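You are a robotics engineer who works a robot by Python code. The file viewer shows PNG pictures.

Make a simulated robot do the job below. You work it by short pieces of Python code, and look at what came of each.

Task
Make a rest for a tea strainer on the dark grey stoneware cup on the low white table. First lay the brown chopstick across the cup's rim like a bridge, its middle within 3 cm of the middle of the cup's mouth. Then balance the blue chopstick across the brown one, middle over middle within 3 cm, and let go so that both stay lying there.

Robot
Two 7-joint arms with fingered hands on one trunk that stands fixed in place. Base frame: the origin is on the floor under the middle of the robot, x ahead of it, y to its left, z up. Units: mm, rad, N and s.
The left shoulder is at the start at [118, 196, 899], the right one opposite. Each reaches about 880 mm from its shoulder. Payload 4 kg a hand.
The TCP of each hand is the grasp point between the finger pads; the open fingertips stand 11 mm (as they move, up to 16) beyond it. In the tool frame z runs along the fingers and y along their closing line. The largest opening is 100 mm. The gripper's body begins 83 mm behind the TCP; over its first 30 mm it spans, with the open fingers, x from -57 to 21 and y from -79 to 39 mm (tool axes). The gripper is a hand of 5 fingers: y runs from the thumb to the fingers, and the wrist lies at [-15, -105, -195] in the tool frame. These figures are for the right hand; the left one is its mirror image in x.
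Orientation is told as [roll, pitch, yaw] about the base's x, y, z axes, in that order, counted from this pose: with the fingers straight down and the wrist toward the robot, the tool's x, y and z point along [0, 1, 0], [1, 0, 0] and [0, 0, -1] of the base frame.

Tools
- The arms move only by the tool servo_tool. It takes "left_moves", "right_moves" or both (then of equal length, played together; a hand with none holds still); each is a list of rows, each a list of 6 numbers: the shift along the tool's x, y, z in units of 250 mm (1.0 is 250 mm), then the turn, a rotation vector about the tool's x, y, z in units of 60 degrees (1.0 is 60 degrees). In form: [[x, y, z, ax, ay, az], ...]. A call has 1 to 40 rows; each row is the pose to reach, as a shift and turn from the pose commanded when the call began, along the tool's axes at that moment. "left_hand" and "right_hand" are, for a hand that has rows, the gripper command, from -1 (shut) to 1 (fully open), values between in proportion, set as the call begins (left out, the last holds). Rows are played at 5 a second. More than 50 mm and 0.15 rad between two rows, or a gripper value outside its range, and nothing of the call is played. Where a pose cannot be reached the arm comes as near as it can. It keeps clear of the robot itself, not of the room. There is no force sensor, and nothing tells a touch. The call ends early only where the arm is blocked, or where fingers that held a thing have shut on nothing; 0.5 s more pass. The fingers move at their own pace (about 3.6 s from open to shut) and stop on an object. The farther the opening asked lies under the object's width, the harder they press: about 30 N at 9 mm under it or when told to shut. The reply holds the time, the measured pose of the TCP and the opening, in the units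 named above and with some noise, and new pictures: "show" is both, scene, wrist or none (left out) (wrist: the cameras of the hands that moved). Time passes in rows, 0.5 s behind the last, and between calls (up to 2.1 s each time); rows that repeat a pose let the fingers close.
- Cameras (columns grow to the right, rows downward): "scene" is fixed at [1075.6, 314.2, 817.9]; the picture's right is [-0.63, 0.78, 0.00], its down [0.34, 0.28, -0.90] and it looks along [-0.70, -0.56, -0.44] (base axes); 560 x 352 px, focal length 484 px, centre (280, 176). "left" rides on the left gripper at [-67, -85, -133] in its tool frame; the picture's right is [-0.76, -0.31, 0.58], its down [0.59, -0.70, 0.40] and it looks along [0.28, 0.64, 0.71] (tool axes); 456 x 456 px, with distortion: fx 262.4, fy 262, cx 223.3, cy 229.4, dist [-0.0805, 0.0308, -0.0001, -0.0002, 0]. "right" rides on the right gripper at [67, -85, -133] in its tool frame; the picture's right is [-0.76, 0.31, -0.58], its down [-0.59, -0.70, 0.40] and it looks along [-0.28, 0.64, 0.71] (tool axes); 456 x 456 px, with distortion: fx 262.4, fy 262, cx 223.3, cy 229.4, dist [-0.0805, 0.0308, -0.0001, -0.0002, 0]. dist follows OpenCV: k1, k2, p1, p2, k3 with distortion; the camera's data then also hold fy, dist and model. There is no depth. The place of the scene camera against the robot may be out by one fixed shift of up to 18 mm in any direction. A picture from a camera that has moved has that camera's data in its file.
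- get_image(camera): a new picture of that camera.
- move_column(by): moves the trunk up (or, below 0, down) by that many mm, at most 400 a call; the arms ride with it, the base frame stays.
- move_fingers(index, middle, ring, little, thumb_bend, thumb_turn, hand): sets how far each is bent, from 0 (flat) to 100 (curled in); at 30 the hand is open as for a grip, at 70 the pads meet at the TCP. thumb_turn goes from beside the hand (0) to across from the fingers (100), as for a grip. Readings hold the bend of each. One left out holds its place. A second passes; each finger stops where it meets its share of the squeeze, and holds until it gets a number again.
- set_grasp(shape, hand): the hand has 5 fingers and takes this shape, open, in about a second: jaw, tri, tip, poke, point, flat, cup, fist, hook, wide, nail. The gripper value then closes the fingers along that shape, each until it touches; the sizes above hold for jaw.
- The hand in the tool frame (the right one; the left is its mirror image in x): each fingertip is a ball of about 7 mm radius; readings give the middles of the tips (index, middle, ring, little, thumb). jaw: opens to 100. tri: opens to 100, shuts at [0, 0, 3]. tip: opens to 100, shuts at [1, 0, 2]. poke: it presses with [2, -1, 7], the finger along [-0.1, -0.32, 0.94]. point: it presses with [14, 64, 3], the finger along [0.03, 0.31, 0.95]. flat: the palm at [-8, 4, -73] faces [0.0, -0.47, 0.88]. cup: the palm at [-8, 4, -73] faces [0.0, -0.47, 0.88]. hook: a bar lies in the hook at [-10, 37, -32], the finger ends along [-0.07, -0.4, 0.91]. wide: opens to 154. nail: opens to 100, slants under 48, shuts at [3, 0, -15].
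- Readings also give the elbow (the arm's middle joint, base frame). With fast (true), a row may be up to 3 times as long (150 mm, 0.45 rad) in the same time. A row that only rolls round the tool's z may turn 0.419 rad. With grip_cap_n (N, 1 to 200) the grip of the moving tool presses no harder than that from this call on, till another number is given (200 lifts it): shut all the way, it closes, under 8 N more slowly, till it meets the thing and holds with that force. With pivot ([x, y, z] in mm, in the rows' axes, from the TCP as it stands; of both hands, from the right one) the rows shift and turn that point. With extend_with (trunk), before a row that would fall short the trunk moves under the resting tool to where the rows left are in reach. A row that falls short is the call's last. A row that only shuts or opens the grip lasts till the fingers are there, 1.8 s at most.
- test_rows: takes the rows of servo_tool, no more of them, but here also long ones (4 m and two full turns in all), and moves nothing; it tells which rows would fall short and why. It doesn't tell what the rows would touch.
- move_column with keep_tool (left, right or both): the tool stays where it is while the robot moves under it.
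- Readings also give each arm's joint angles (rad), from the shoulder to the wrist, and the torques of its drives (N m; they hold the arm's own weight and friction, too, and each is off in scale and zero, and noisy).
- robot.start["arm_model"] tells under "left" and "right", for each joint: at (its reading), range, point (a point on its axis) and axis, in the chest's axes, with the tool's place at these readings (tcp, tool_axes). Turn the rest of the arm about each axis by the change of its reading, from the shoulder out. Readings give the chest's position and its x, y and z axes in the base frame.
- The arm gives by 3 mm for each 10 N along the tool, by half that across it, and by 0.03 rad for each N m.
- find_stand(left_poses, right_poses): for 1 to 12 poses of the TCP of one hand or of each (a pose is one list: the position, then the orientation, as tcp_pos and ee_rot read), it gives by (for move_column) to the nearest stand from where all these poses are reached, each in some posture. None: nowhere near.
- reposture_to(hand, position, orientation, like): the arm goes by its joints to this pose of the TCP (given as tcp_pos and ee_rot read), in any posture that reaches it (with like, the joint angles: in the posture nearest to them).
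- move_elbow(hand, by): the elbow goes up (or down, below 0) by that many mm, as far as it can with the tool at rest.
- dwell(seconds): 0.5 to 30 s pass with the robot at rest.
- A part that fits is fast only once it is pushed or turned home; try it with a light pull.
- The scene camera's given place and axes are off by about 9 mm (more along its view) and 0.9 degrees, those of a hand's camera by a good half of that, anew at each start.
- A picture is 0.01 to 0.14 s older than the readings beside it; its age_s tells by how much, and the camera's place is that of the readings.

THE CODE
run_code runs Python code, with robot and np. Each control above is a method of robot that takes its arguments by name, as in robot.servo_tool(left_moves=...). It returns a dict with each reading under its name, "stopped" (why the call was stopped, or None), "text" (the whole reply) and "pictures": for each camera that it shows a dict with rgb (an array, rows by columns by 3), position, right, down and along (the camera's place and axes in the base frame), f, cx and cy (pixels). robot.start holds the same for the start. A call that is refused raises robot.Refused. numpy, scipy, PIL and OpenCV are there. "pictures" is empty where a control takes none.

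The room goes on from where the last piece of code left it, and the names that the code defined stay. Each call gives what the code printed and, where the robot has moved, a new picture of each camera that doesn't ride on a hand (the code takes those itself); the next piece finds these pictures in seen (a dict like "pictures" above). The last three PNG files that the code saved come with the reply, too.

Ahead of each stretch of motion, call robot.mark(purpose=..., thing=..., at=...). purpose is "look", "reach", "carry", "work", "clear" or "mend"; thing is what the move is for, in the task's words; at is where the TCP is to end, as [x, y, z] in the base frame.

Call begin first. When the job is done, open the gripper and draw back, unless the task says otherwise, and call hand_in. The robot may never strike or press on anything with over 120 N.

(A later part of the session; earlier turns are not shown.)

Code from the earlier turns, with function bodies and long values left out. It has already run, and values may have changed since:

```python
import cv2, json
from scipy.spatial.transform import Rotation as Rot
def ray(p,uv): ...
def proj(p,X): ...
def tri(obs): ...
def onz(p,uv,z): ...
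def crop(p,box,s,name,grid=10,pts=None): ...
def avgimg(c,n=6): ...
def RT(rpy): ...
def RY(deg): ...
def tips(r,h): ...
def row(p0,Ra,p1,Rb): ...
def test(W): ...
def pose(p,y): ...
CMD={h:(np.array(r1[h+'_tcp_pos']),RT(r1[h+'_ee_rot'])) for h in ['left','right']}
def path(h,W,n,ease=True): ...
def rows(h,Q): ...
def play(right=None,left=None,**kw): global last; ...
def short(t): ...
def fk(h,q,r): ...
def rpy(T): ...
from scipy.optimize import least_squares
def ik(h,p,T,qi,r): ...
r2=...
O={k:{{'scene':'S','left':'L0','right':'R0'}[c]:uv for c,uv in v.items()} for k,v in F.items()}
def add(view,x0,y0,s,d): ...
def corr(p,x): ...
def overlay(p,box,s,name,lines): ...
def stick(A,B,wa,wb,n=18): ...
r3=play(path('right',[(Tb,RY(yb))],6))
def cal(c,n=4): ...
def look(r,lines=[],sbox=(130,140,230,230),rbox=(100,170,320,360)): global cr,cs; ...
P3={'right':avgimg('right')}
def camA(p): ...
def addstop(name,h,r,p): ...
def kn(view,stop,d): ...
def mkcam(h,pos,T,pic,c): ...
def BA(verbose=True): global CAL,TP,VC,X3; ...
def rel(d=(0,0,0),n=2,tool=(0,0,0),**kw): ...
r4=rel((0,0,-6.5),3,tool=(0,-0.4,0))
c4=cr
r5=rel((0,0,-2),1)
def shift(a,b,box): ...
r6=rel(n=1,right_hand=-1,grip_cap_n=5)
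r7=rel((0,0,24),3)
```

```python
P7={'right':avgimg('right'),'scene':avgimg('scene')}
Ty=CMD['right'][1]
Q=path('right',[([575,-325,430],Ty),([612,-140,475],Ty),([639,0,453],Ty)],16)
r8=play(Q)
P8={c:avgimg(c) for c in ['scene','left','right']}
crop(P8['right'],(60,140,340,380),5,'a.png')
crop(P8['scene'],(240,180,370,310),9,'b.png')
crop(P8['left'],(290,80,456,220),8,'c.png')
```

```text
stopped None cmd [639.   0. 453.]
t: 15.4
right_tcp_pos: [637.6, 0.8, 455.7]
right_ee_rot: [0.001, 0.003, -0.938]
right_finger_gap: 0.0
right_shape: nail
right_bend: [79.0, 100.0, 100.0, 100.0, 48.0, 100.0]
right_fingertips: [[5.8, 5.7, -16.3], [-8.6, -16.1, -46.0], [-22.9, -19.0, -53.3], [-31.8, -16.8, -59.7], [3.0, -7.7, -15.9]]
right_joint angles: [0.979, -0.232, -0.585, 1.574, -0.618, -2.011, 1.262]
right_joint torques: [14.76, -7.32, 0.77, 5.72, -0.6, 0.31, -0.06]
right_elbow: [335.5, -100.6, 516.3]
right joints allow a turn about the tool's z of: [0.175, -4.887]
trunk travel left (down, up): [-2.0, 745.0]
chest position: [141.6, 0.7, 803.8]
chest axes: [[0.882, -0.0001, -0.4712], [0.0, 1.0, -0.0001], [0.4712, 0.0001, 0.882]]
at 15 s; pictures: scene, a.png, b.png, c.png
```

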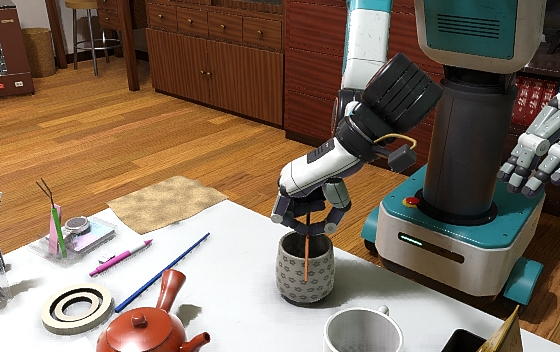

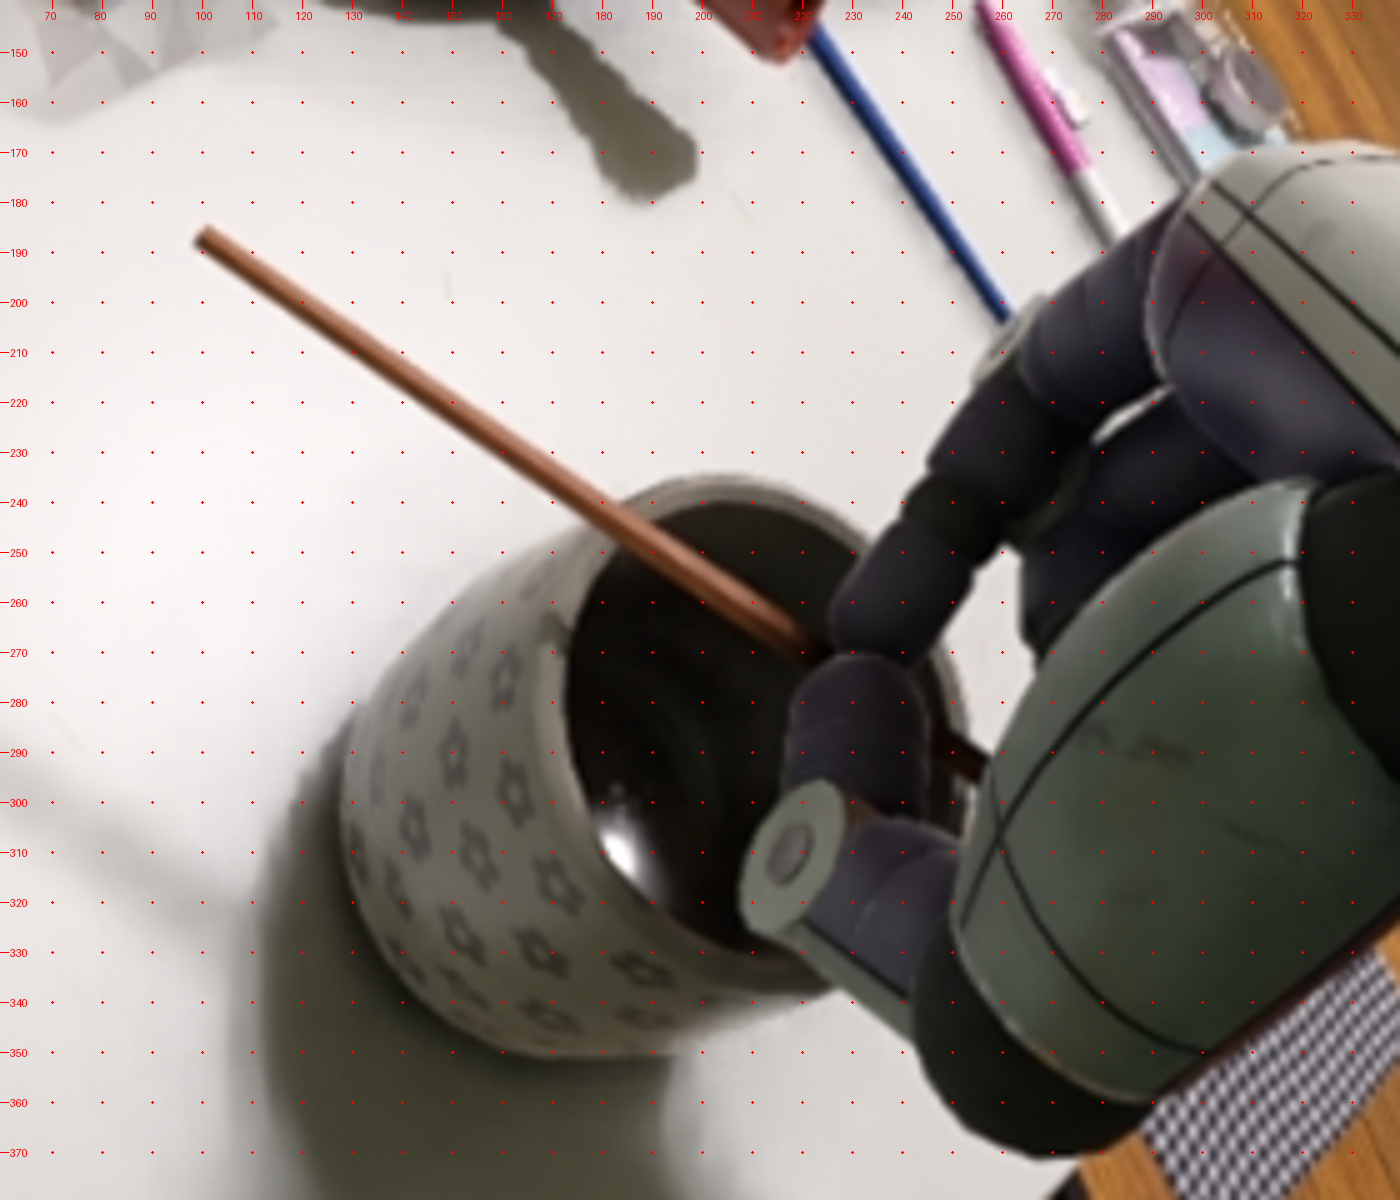

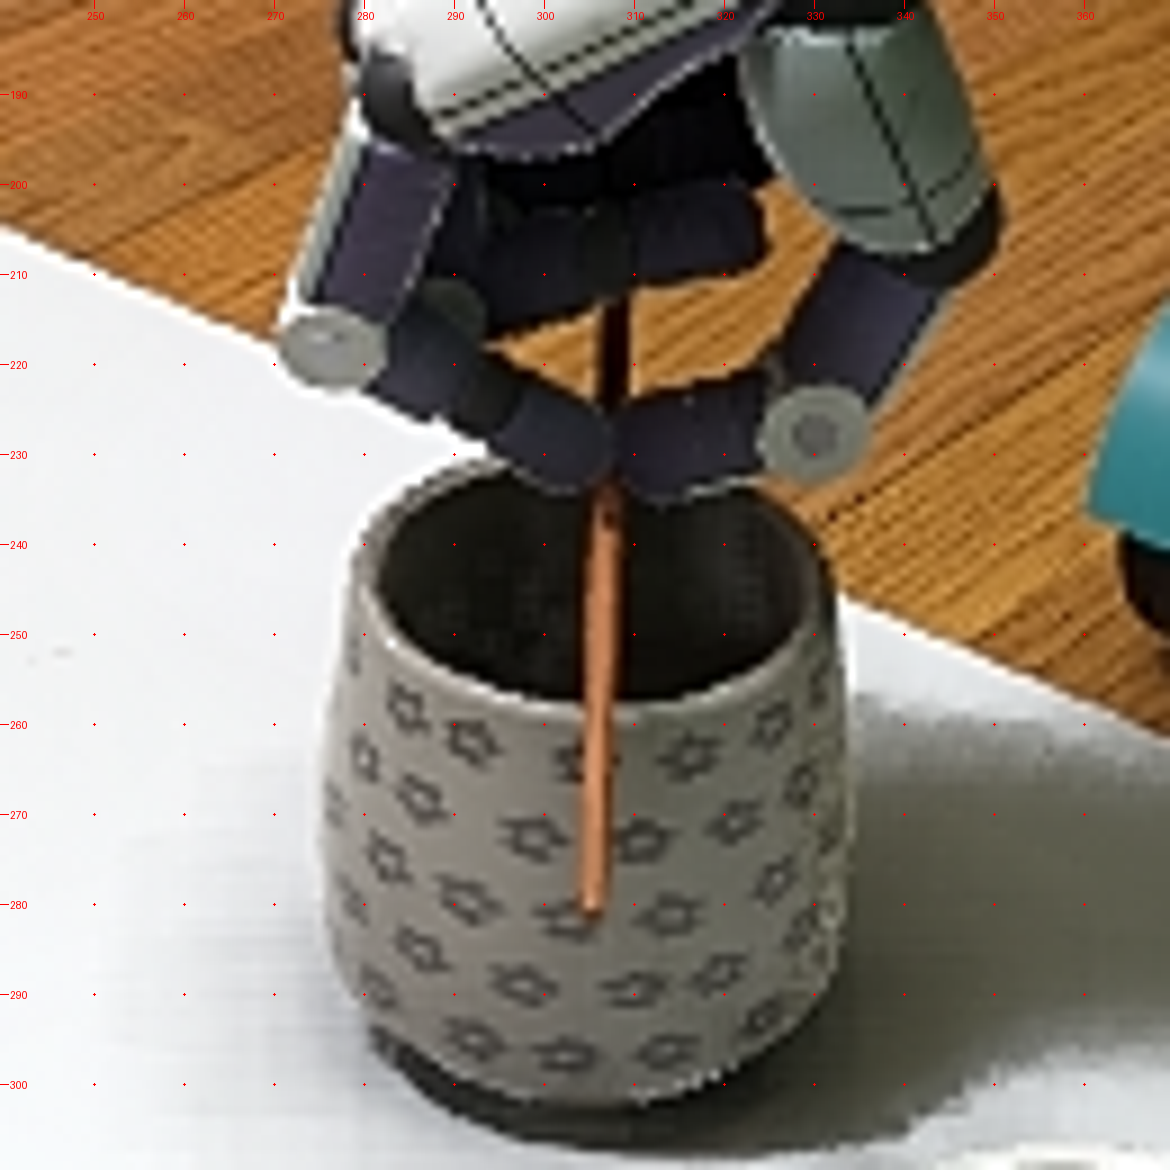

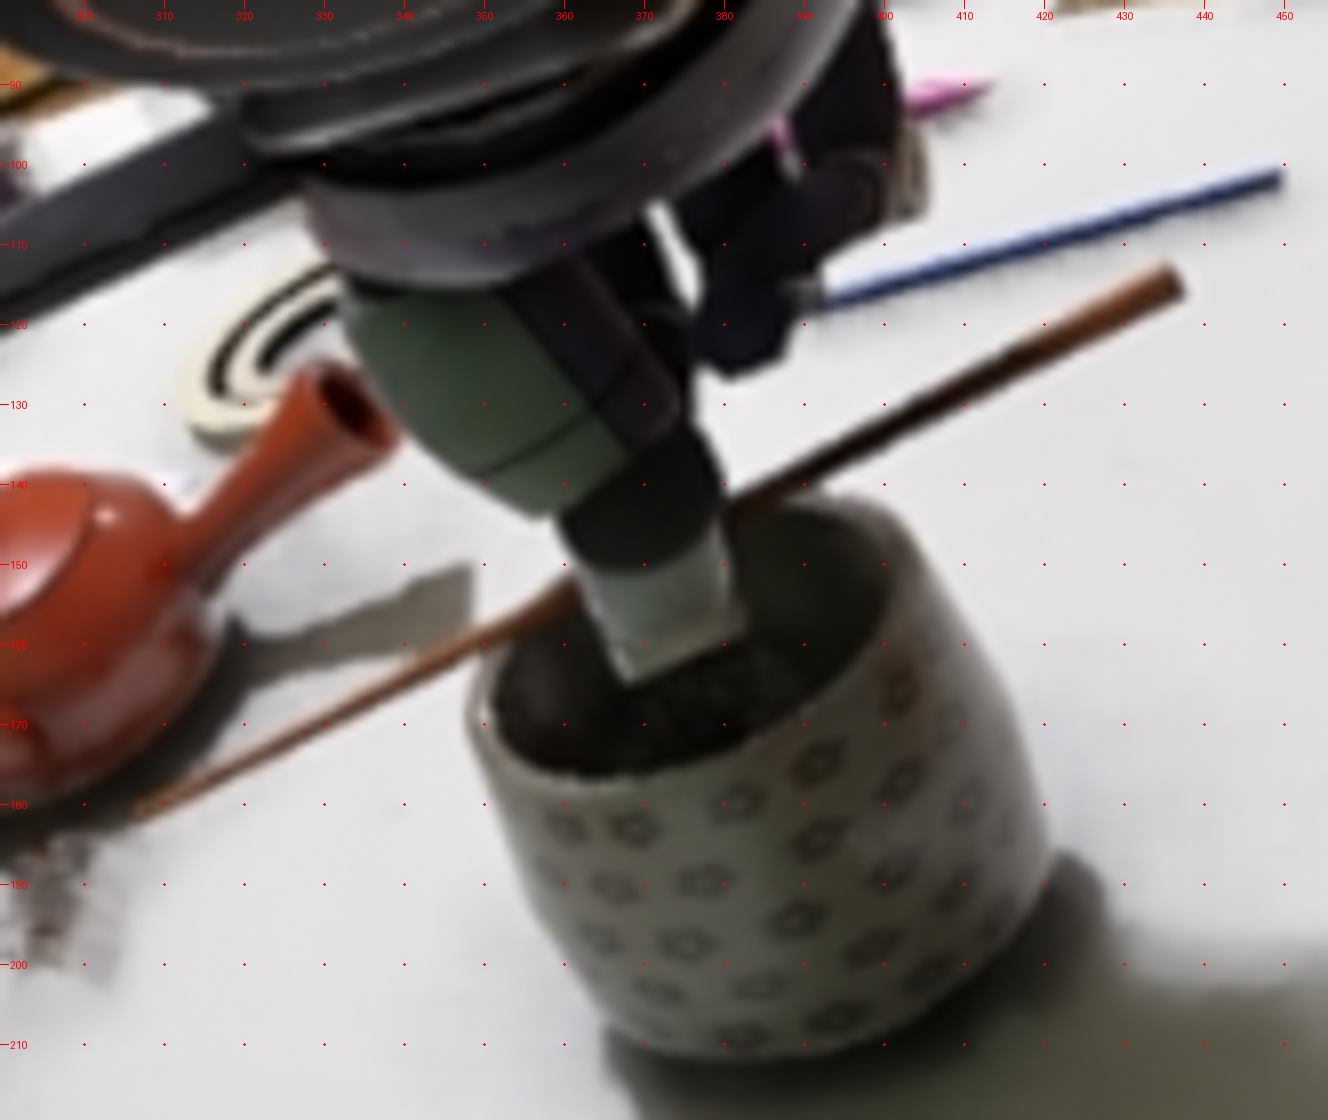

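```python
addstop('R8','right',r8,P8['right'])
O['bh_thin']={'R8':(99.6,186.4),'S':(305.3,281.6),'L2':(306,181.5)}
kn('S','R8',{0:(302.5,229),4:(312.8,229.6)})
kn('R8','R8',{0:(235.3,263.5),4:(231,283.5)})
BA(False)
def rimpts(p,c,n=60,r0=24,r1=36):
    from scipy.ndimage import map_coordinates
    g=p['rgb'].astype(float).mean(2);out=[]
    for a in np.linspace(0,2*np.pi,n,endpoint=False):
        rr=np.linspace(r0,r1,61);uv=proj(p,c+np.outer(rr,[np.cos(a),np.sin(a),0]))
        v=map_coordinates(g,[uv[:,1],uv[:,0]],order=3);d=np.gradient(np.log(v+15));i=np.argmax(d)
        if v[0]<60 and v.max()>v[0]+30 and 3<i<57: out.append(uv[i])
    return np.array(out)
RP={v:rimpts(VC[v],X3['cup']) for v in ['S','L0','L1','L2','R8']}
def f(x): return np.concatenate([[np.linalg.norm(onz(VC[v],uv,x[2])[:2]-x[:2])-x[3] for uv in RP[v]] for v in RP])
s=least_squares(f,np.r_[X3['cup'],30],loss='cauchy',f_scale=0.5);CUP=s.x;print('inner rim',CUP.round(1),np.median(abs(s.fun)))
A=X3['bh_thin'];o,d=ray(VC['L2'],(436.6,114.6))
ts=np.linspace(300,500,2001);Pp=o+np.outer(ts,d)
uv=proj(VC['S'],Pp);e=abs(uv[:,0]-(305.3+(307.9-305.3)*(uv[:,1]-281.6)/(215-281.6)));B=Pp[np.argmin(e)]
p,T=TP['R8'];print(A.round(1),B.round(1),np.linalg.norm(A-B),(T.T@(A-p)).round(1),(T.T@(B-p)).round(1))
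def circ(r,z): 
    a=np.linspace(0,2*np.pi,50);return np.c_[CUP[0]+r*np.cos(a),CUP[1]+r*np.sin(a),0*a+z]
overlay(VC['R8'],(140,210,280,360),8,'a.png',[circ(CUP[3],CUP[2]),circ(CUP[3]+2,CUP[2]+1),np.linspace(A,B,30)])
overlay(VC['L2'],(330,120,430,220),10,'b.png',[circ(CUP[3],CUP[2]),circ(CUP[3]+2,CUP[2]+1)])
crop(P8['right'],(150,40,310,220),7,'c.png')
```

```text
scene [-10.4352   1.4547  -1.4269  -0.0075   0.0078  -0.0066]
left [-3.1623  0.4601  1.6963 -0.0101  0.0072 -0.0024]
right [ 0.0701 -1.578  -4.0179  0.0006 -0.0009  0.0025]
blue_thin [ 629.4 -200.7  372.9] [0.8 0.7 0.9] {'S': 0.3, 'L0': 0.3, 'R0': 0.1, 'R1': 0.6, 'L1': 0.0, 'L2': 0.4}
blue_thick [ 835.7 -160.   374.7] [1.1 1.  1.2] {'S': 0.4, 'L0': 0.3, 'R0': 0.5, 'R1': 0.3, 'L1': 0.2}
brown_thin [ 641.  -300.9  374.2] [0.7 0.7 1. ] {'S': 0.2, 'L0': 0.1, 'R0': 0.5, 'R1': 0.3, 'L1': 0.2, 'R2': 0.1, 'R3': 0.1}
brown_thick [ 503.2 -401.8  376. ] [1.1 1.  1.4] {'S': 0.5, 'R0': 0.8, 'R1': 0.5}
cup [638.8  -0.  444.2] [0.8 0.7 0.8] {'S': 0.1, 'L0': 0.1, 'L1': 0.3, 'L2': 0.2}
{'R2': [566.4, -351.1, 414.0], 'R3': [566.5, -356.7, 370.4], 'R8': [638.2, 1.0, 455.0]}
inner rim [639.7   0.6 445.   30.9] 0.3110595166658996
[716.3  55.6 458. ] [575.8 -40.7 471.5] 170.88491954458058 [95.3  2.1 -2.9] [-74.9  -3.2 -16.5]
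at 15 s; pictures: a.png, b.png, c.png
```

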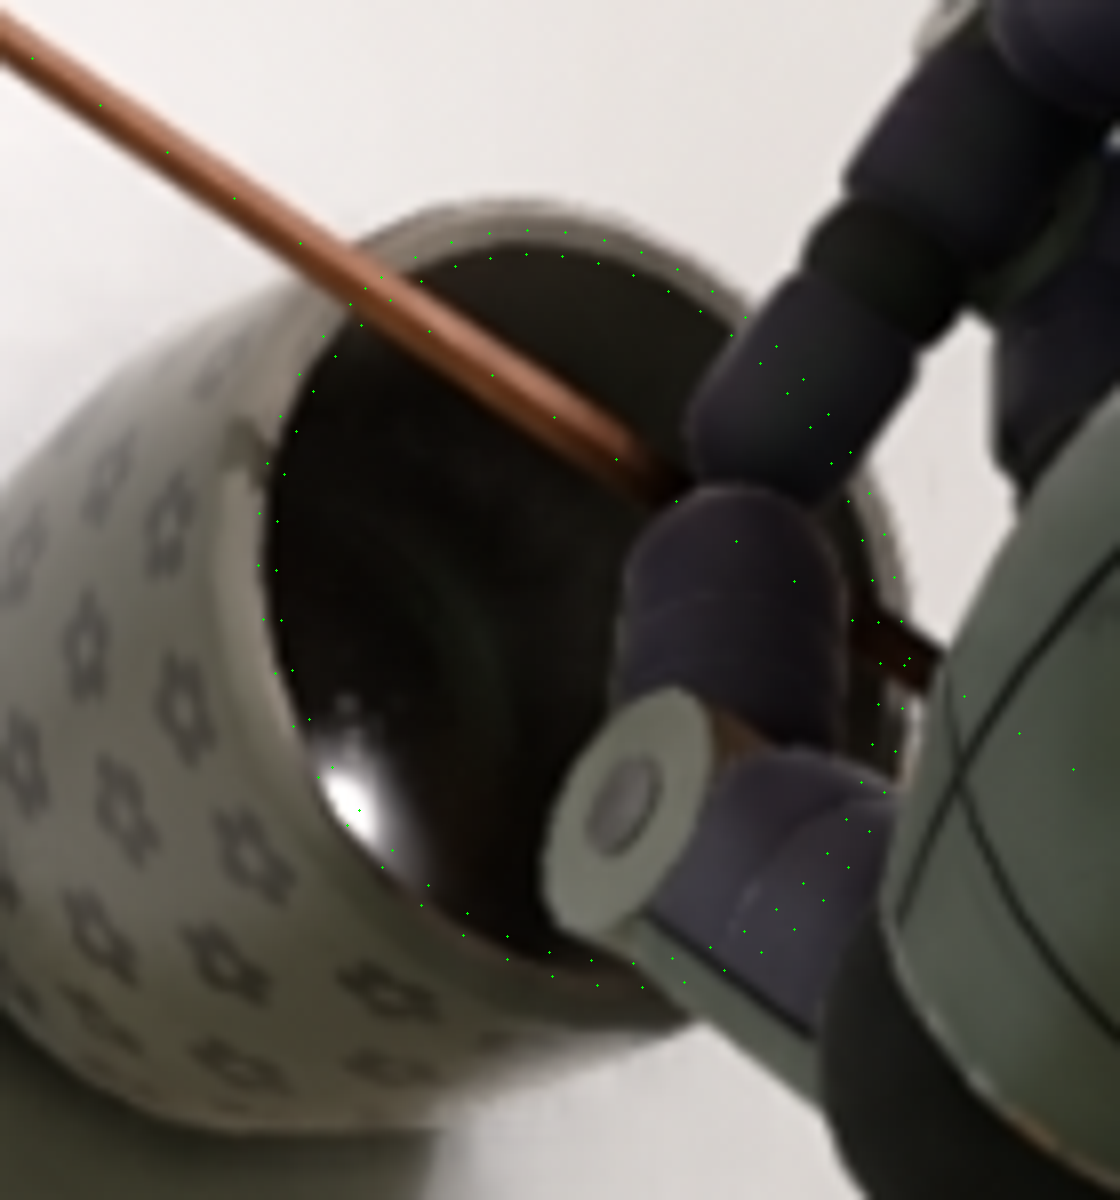

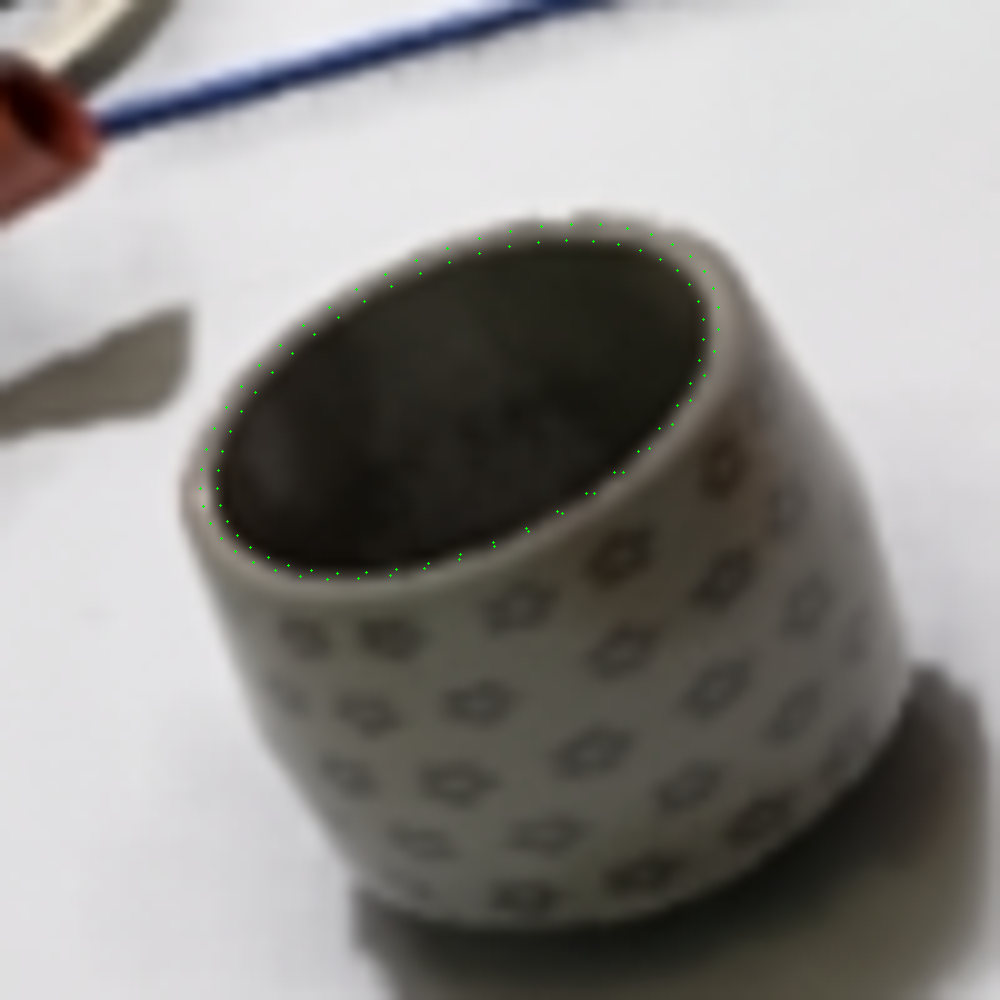

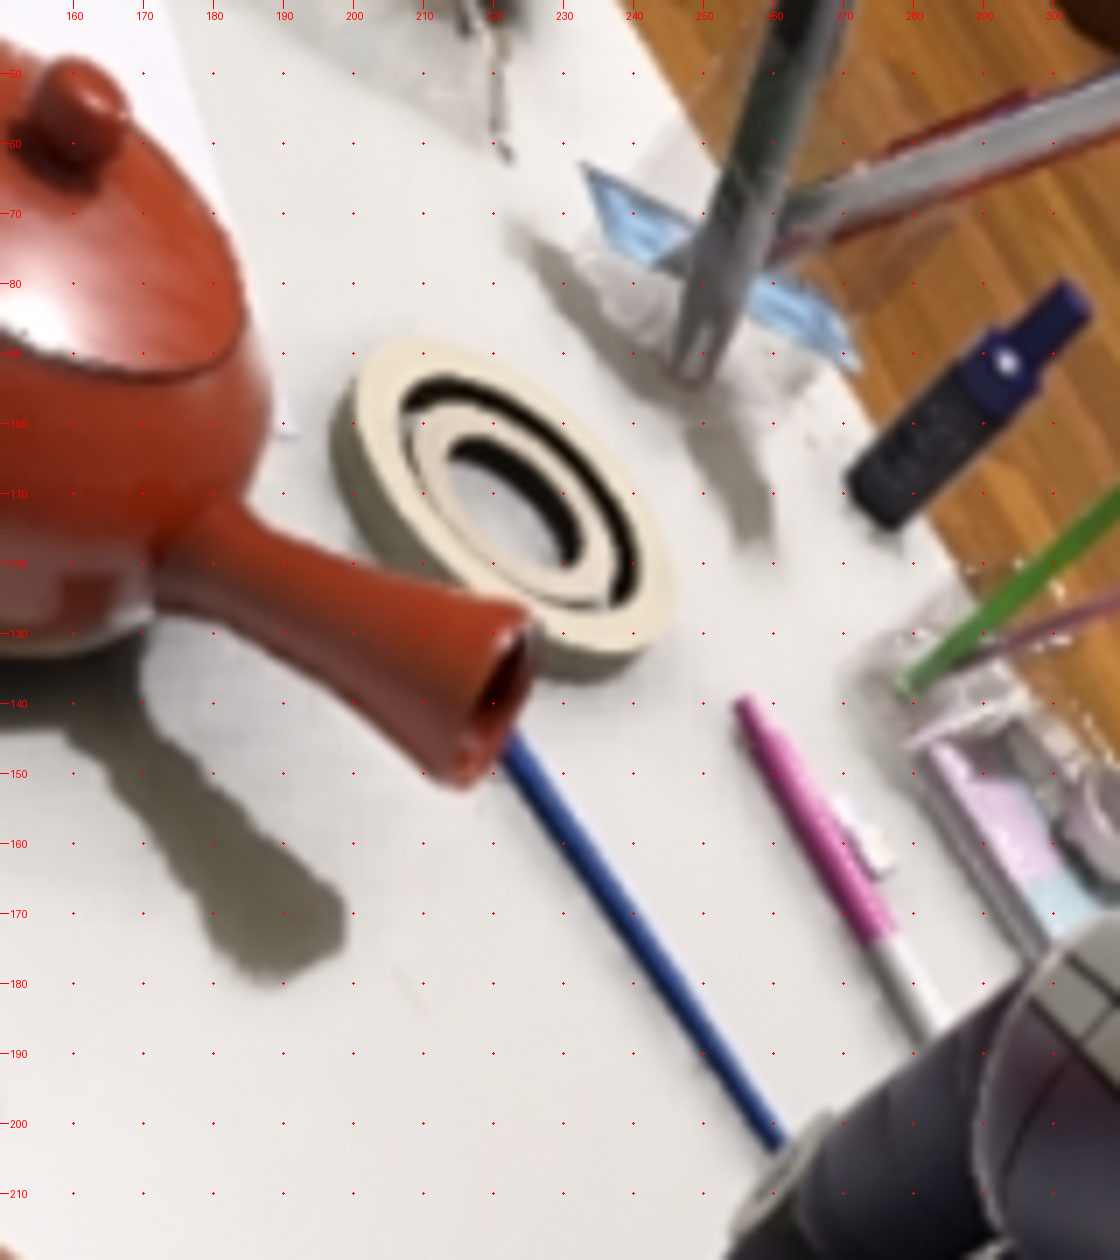

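```python
CMD['right']=(TP['R8'][0].copy(),TP['R8'][1].copy())
p,T=CMD['right'];At,Bt=T.T@(A-p),T.T@(B-p)
u=(A-B)/np.linalg.norm(A-B);u2=u.copy();u2[2]=-0.007;u2/=np.linalg.norm(u2)
ax=np.cross(u,u2);T2=Rot.from_rotvec(ax/np.linalg.norm(ax)*np.arcsin(np.linalg.norm(ax))).as_matrix()@T
Mt=(At+Bt)/2-7*(At-Bt)/171
tgt=np.array([CUP[0],CUP[1],445.8+2.1+1.2])-T2@Mt
Q=path('right',[(tgt,T2)],6)
print(tgt,short(robot.test_rows(right_moves=rows('right',Q))))
r9=play(Q)
def look3(rb=(140,200,290,340),sb=(260,200,350,305),lb=(300,110,456,210),n=4):
    Pn={c:avgimg(c,n) for c in ['scene','left','right']}
    for c,b,nm in [('right',rb,'a.png'),('scene',sb,'b.png'),('left',lb,'c.png')]:
        crop(Pn[c],b,max(2,1200//max(b[2]-b[0],b[3]-b[1])),nm)
    return Pn
P9=look3()
```

```text
[638.1557462   -1.45594637 438.63728341] every row is in reach
stopped None cmd [638.2  -1.5 438.6]
t: 17.0
right_tcp_pos: [637.6, -2.2, 439.1]
right_ee_rot: [0.071, 0.0, -0.937]
right_finger_gap: 0.0
right_shape: nail
right_bend: [79.0, 100.0, 100.0, 100.0, 48.0, 100.0]
right_fingertips: [[4.8, 4.6, -16.5], [-8.6, -16.1, -46.0], [-22.9, -19.0, -53.3], [-31.8, -16.8, -59.7], [3.0, -7.7, -15.9]]
right_joint angles: [0.993, -0.105, -0.705, 1.616, -0.445, -1.997, 1.438]
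right_joint torques: [13.91, -4.81, 1.81, 5.16, -0.51, 0.31, -0.03]
right_elbow: [343.4, -139.5, 511.5]
right joints allow a turn about the tool's z of: [0.349, -4.887]
trunk travel left (down, up): [-2.0, 745.0]
chest position: [141.3, 0.7, 804.3]
chest axes: [[0.8825, -0.0001, -0.4703], [0.0, 1.0, -0.0001], [0.4703, 0.0001, 0.8825]]
at 17 s; pictures: scene, a.png, b.png, c.png
```

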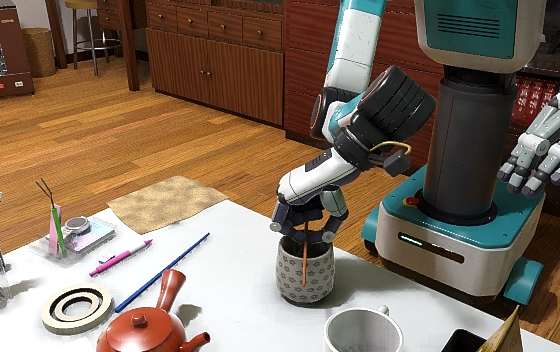

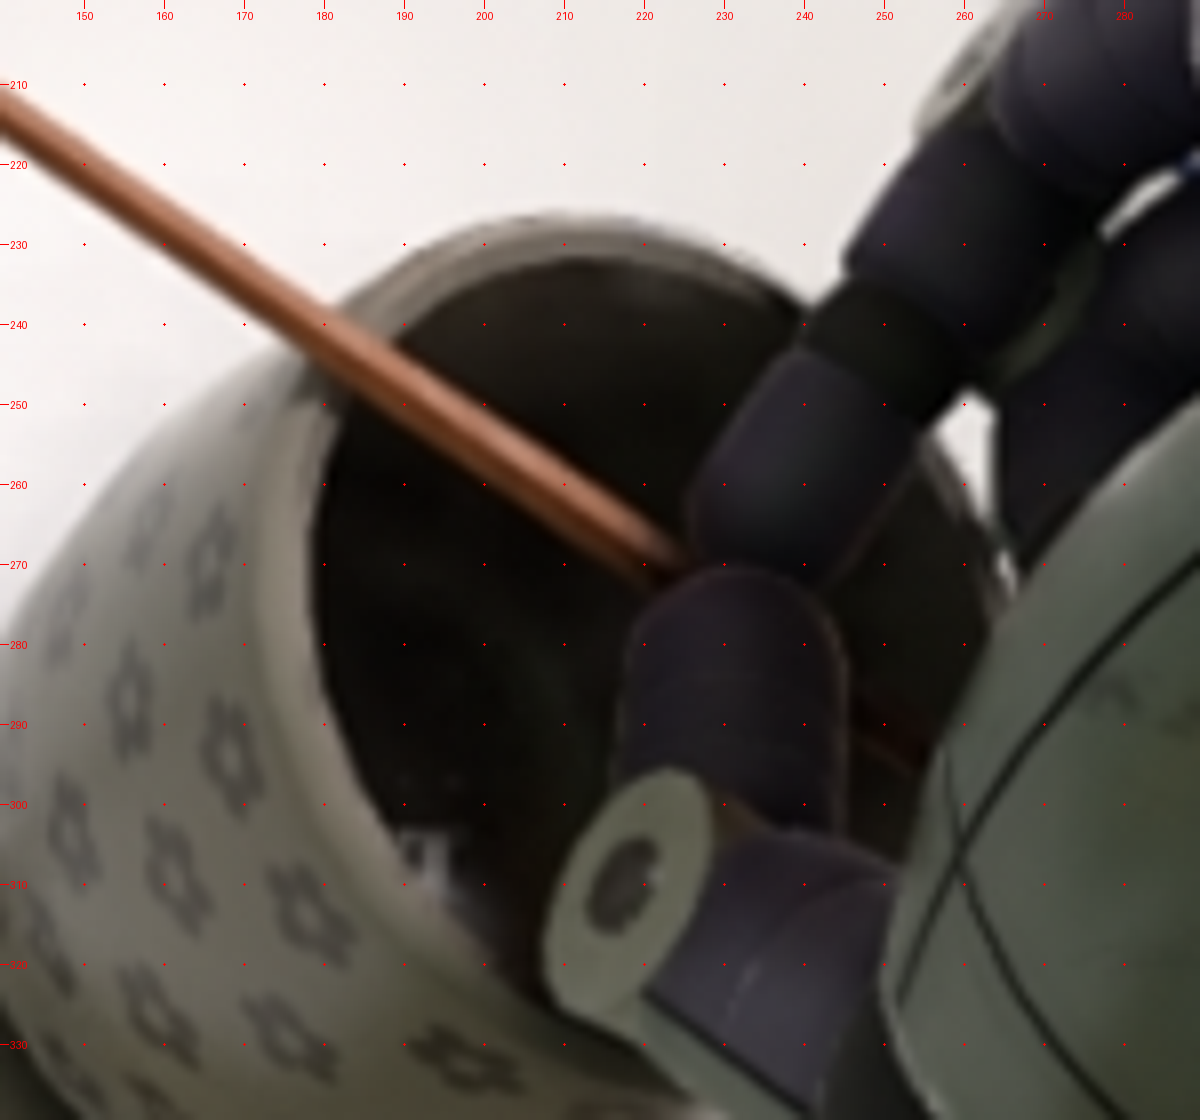

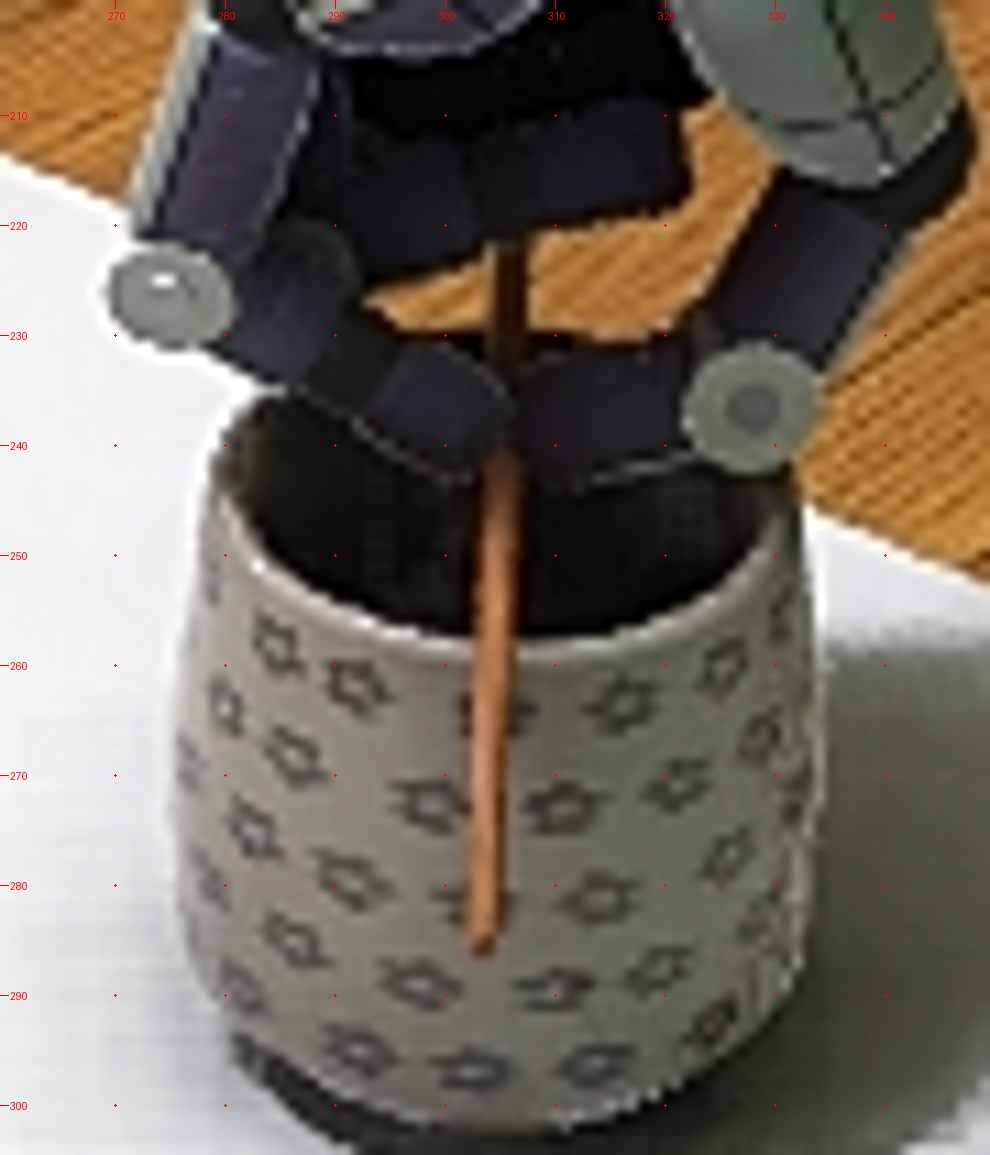

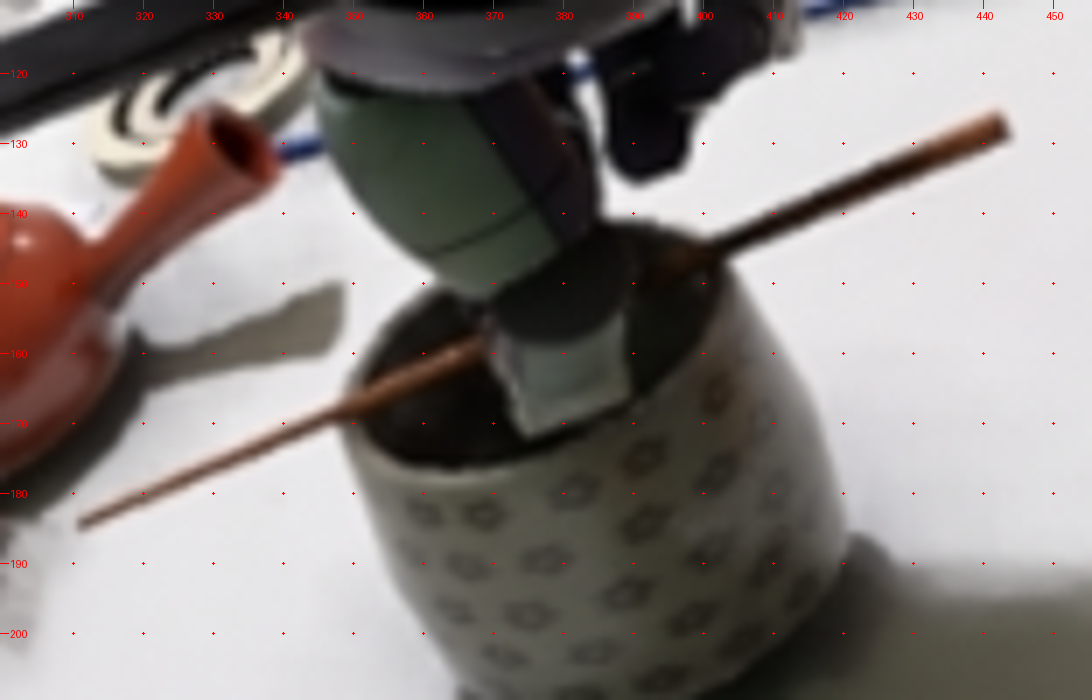

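```python
r10=rel((0,0,-0.9),1)
robot.mark(purpose="clear",thing="brown chopstick",at=[638,-2,465])
r11=rel(n=1,right_hand=-0.66)
P11=look3(rb=(80,160,290,340))
```

```text
stopped None cmd [638.2  -1.5 437.7]
t: 17.4
right_tcp_pos: [638.0, -2.5, 439.3]
right_ee_rot: [0.071, 0.0, -0.937]
right_finger_gap: 0.0
right_shape: nail
right_bend: [79.0, 100.0, 100.0, 100.0, 48.0, 100.0]
right_fingertips: [[5.1, 4.6, -16.3], [-8.6, -16.1, -46.0], [-22.9, -19.0, -53.3], [-31.8, -16.8, -59.7], [3.0, -7.7, -15.9]]
right_joint angles: [1.007, -0.089, -0.724, 1.618, -0.417, -2.007, 1.459]
right_joint torques: [13.65, -4.94, 1.93, 5.25, -0.48, 0.04, -0.05]
right_elbow: [348.0, -143.4, 511.4]
right joints allow a turn about the tool's z of: [0.349, -4.887]
trunk travel left (down, up): [-2.0, 745.0]
chest position: [141.6, 0.6, 803.8]
chest axes: [[0.8821, 0.0, -0.4711], [0.0, 1.0, 0.0], [0.4711, 0.0, 0.8821]]
stopped None cmd [638.2  -1.5 437.7]
t: 19.1
right_tcp_pos: [638.4, -1.8, 436.8]
right_ee_rot: [0.071, 0.002, -0.937]
right_finger_gap: 17.5
right_shape: nail
right_bend: [73.0, 91.0, 94.0, 96.0, 48.0, 100.0]
right_fingertips: [[2.7, 16.2, -14.0], [-8.5, -11.4, -33.1], [-23.8, -16.9, -40.6], [-32.9, -15.8, -48.6], [3.1, -15.8, -15.6]]
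right_joint angles: [1.007, -0.089, -0.723, 1.616, -0.417, -2.005, 1.459]
right_joint torques: [14.55, -5.62, 1.96, 5.9, -0.73, 0.16, -0.05]
right_elbow: [345.2, -145.6, 509.8]
right joints allow a turn about the tool's z of: [0.349, -4.887]
trunk travel left (down, up): [-2.0, 745.0]
chest position: [141.6, 0.7, 803.8]
chest axes: [[0.882, -0.0001, -0.4712], [0.0, 1.0, -0.0001], [0.4712, 0.0001, 0.882]]
at 19 s; pictures: scene, a.png, b.png, c.png
```

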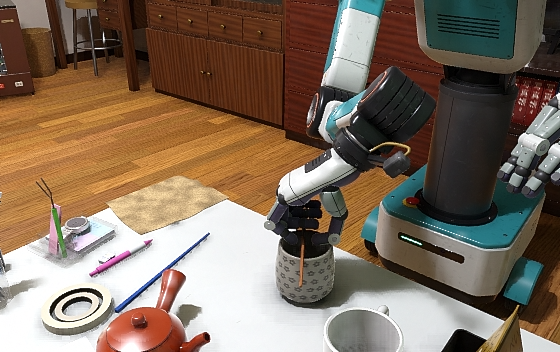

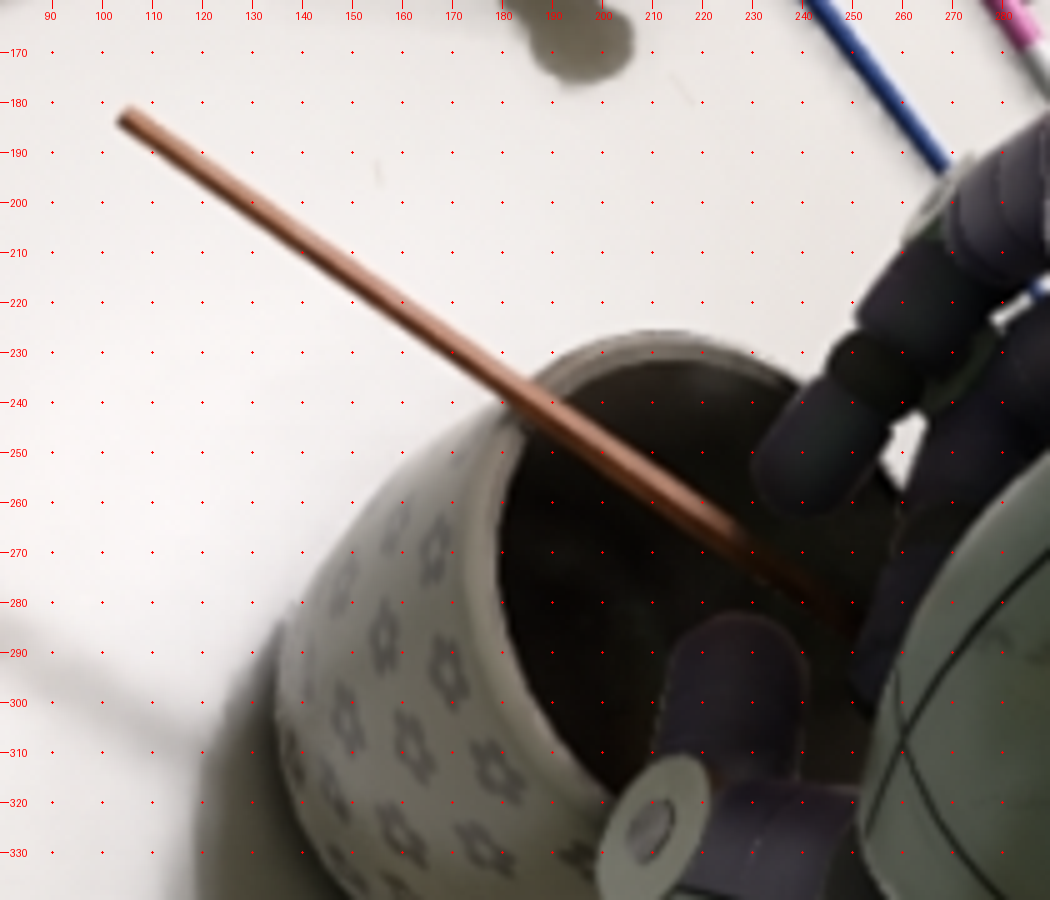

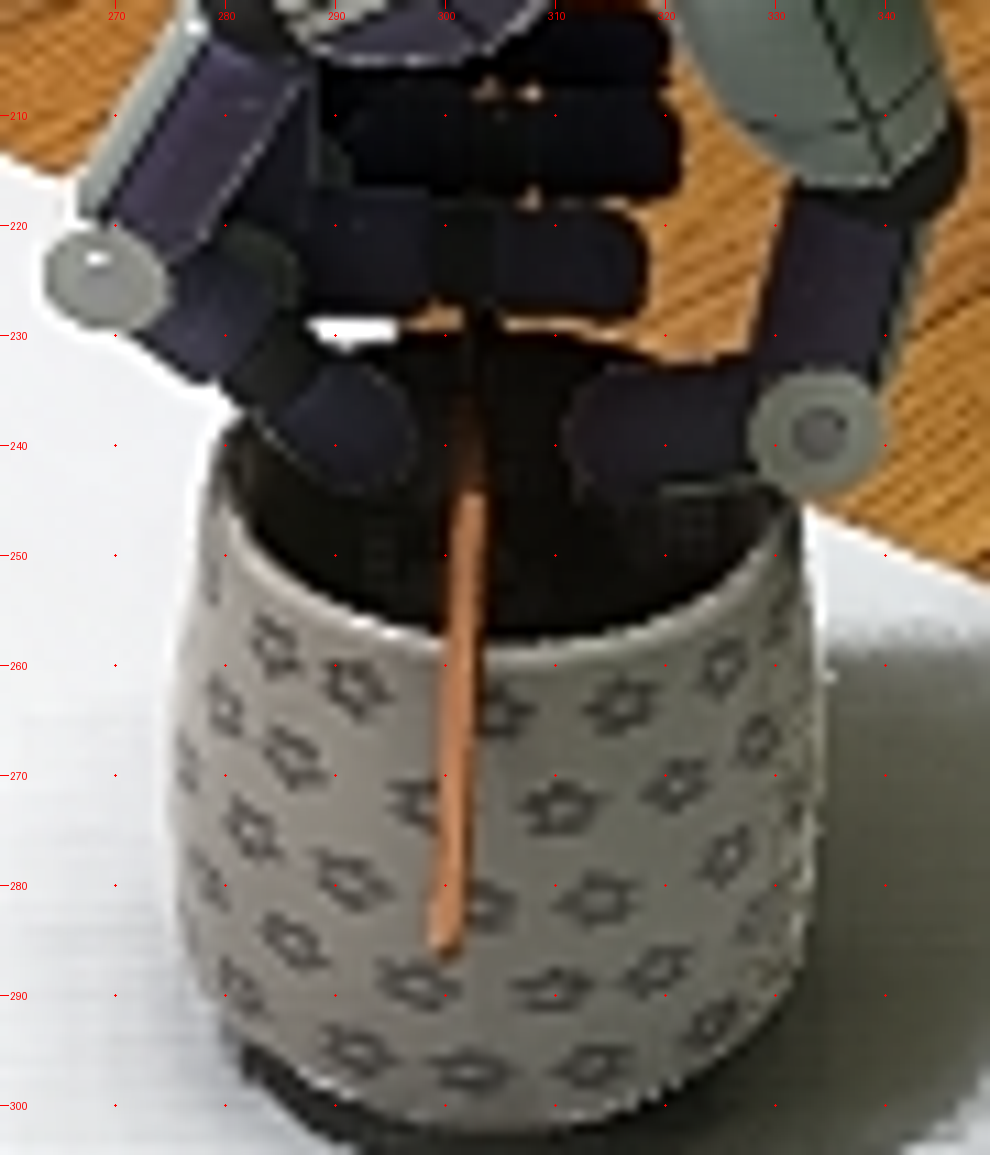

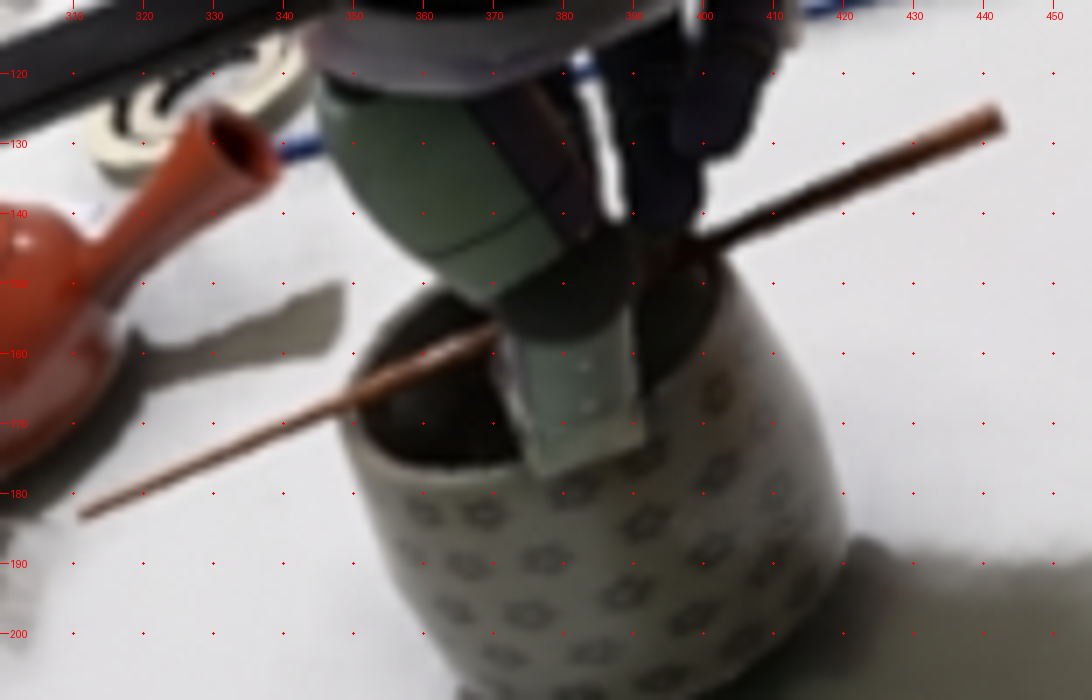

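```python
uu=X3['blue_thick']-X3['blue_thin'];uu[2]=0;uu/=np.linalg.norm(uu);yu=np.degrees(np.arctan2(uu[1],uu[0]))-90
Gm=(X3['blue_thick']+X3['blue_thin'])/2
Tu=Gm-RY(yu)@[3,-0.5,0];Tu[2]=392
p,T=CMD['right']
Tm=Rot.from_rotvec([0.02,-0.03,0]).as_matrix()@T
Q=[(p+[0,0,7],T),(p+[0,0,18],Tm)]
sv=CMD['right'];CMD['right']=Q[-1]
Q+=path('right',[(p+[14,-30,34],Rot.from_rotvec([0,0,-0.06]).as_matrix()@Tm),([708,-150,445],RY(yu+3)),(Tu,RY(yu))],11);CMD['right']=sv
s=short(robot.test_rows(right_moves=rows('right',Q)));print(yu,s)
if s.startswith('every'):
    robot.mark(purpose="reach",thing="blue chopstick",at=[float(Tu[0]),float(Tu[1]),362])
    r12=play(Q)
    P12=look3(rb=(40,130,300,340),sb=(90,170,350,330),n=8)
```

```text
-78.85138997806526 every row is in reach
stopped None cmd [ 729.7 -181.4  392. ]
t: 22.4
right_tcp_pos: [731.2, -183.0, 390.5]
right_ee_rot: [0.001, 0.005, -1.375]
right_finger_gap: 16.7
right_shape: nail
right_bend: [73.0, 91.0, 94.0, 96.0, 48.0, 100.0]
right_fingertips: [[2.7, 16.2, -14.0], [-6.8, -12.3, -32.1], [-23.8, -16.9, -40.6], [-32.9, -15.8, -48.6], [3.1, -15.8, -15.6]]
right_joint angles: [1.166, -0.007, -0.361, 1.154, -0.436, -1.836, 1.552]
right_joint torques: [17.85, -1.02, 1.16, 6.56, -0.85, 0.0, -0.05]
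right_elbow: [396.9, -181.0, 543.2]
right joints allow a turn about the tool's z of: [0.698, -3.316]
trunk travel left (down, up): [-2.0, 745.0]
chest position: [141.6, 0.7, 804.0]
chest axes: [[0.8821, -0.0001, -0.471], [0.0, 1.0, -0.0001], [0.471, 0.0001, 0.8821]]
at 22 s; pictures: scene, a.png, b.png, c.png
```

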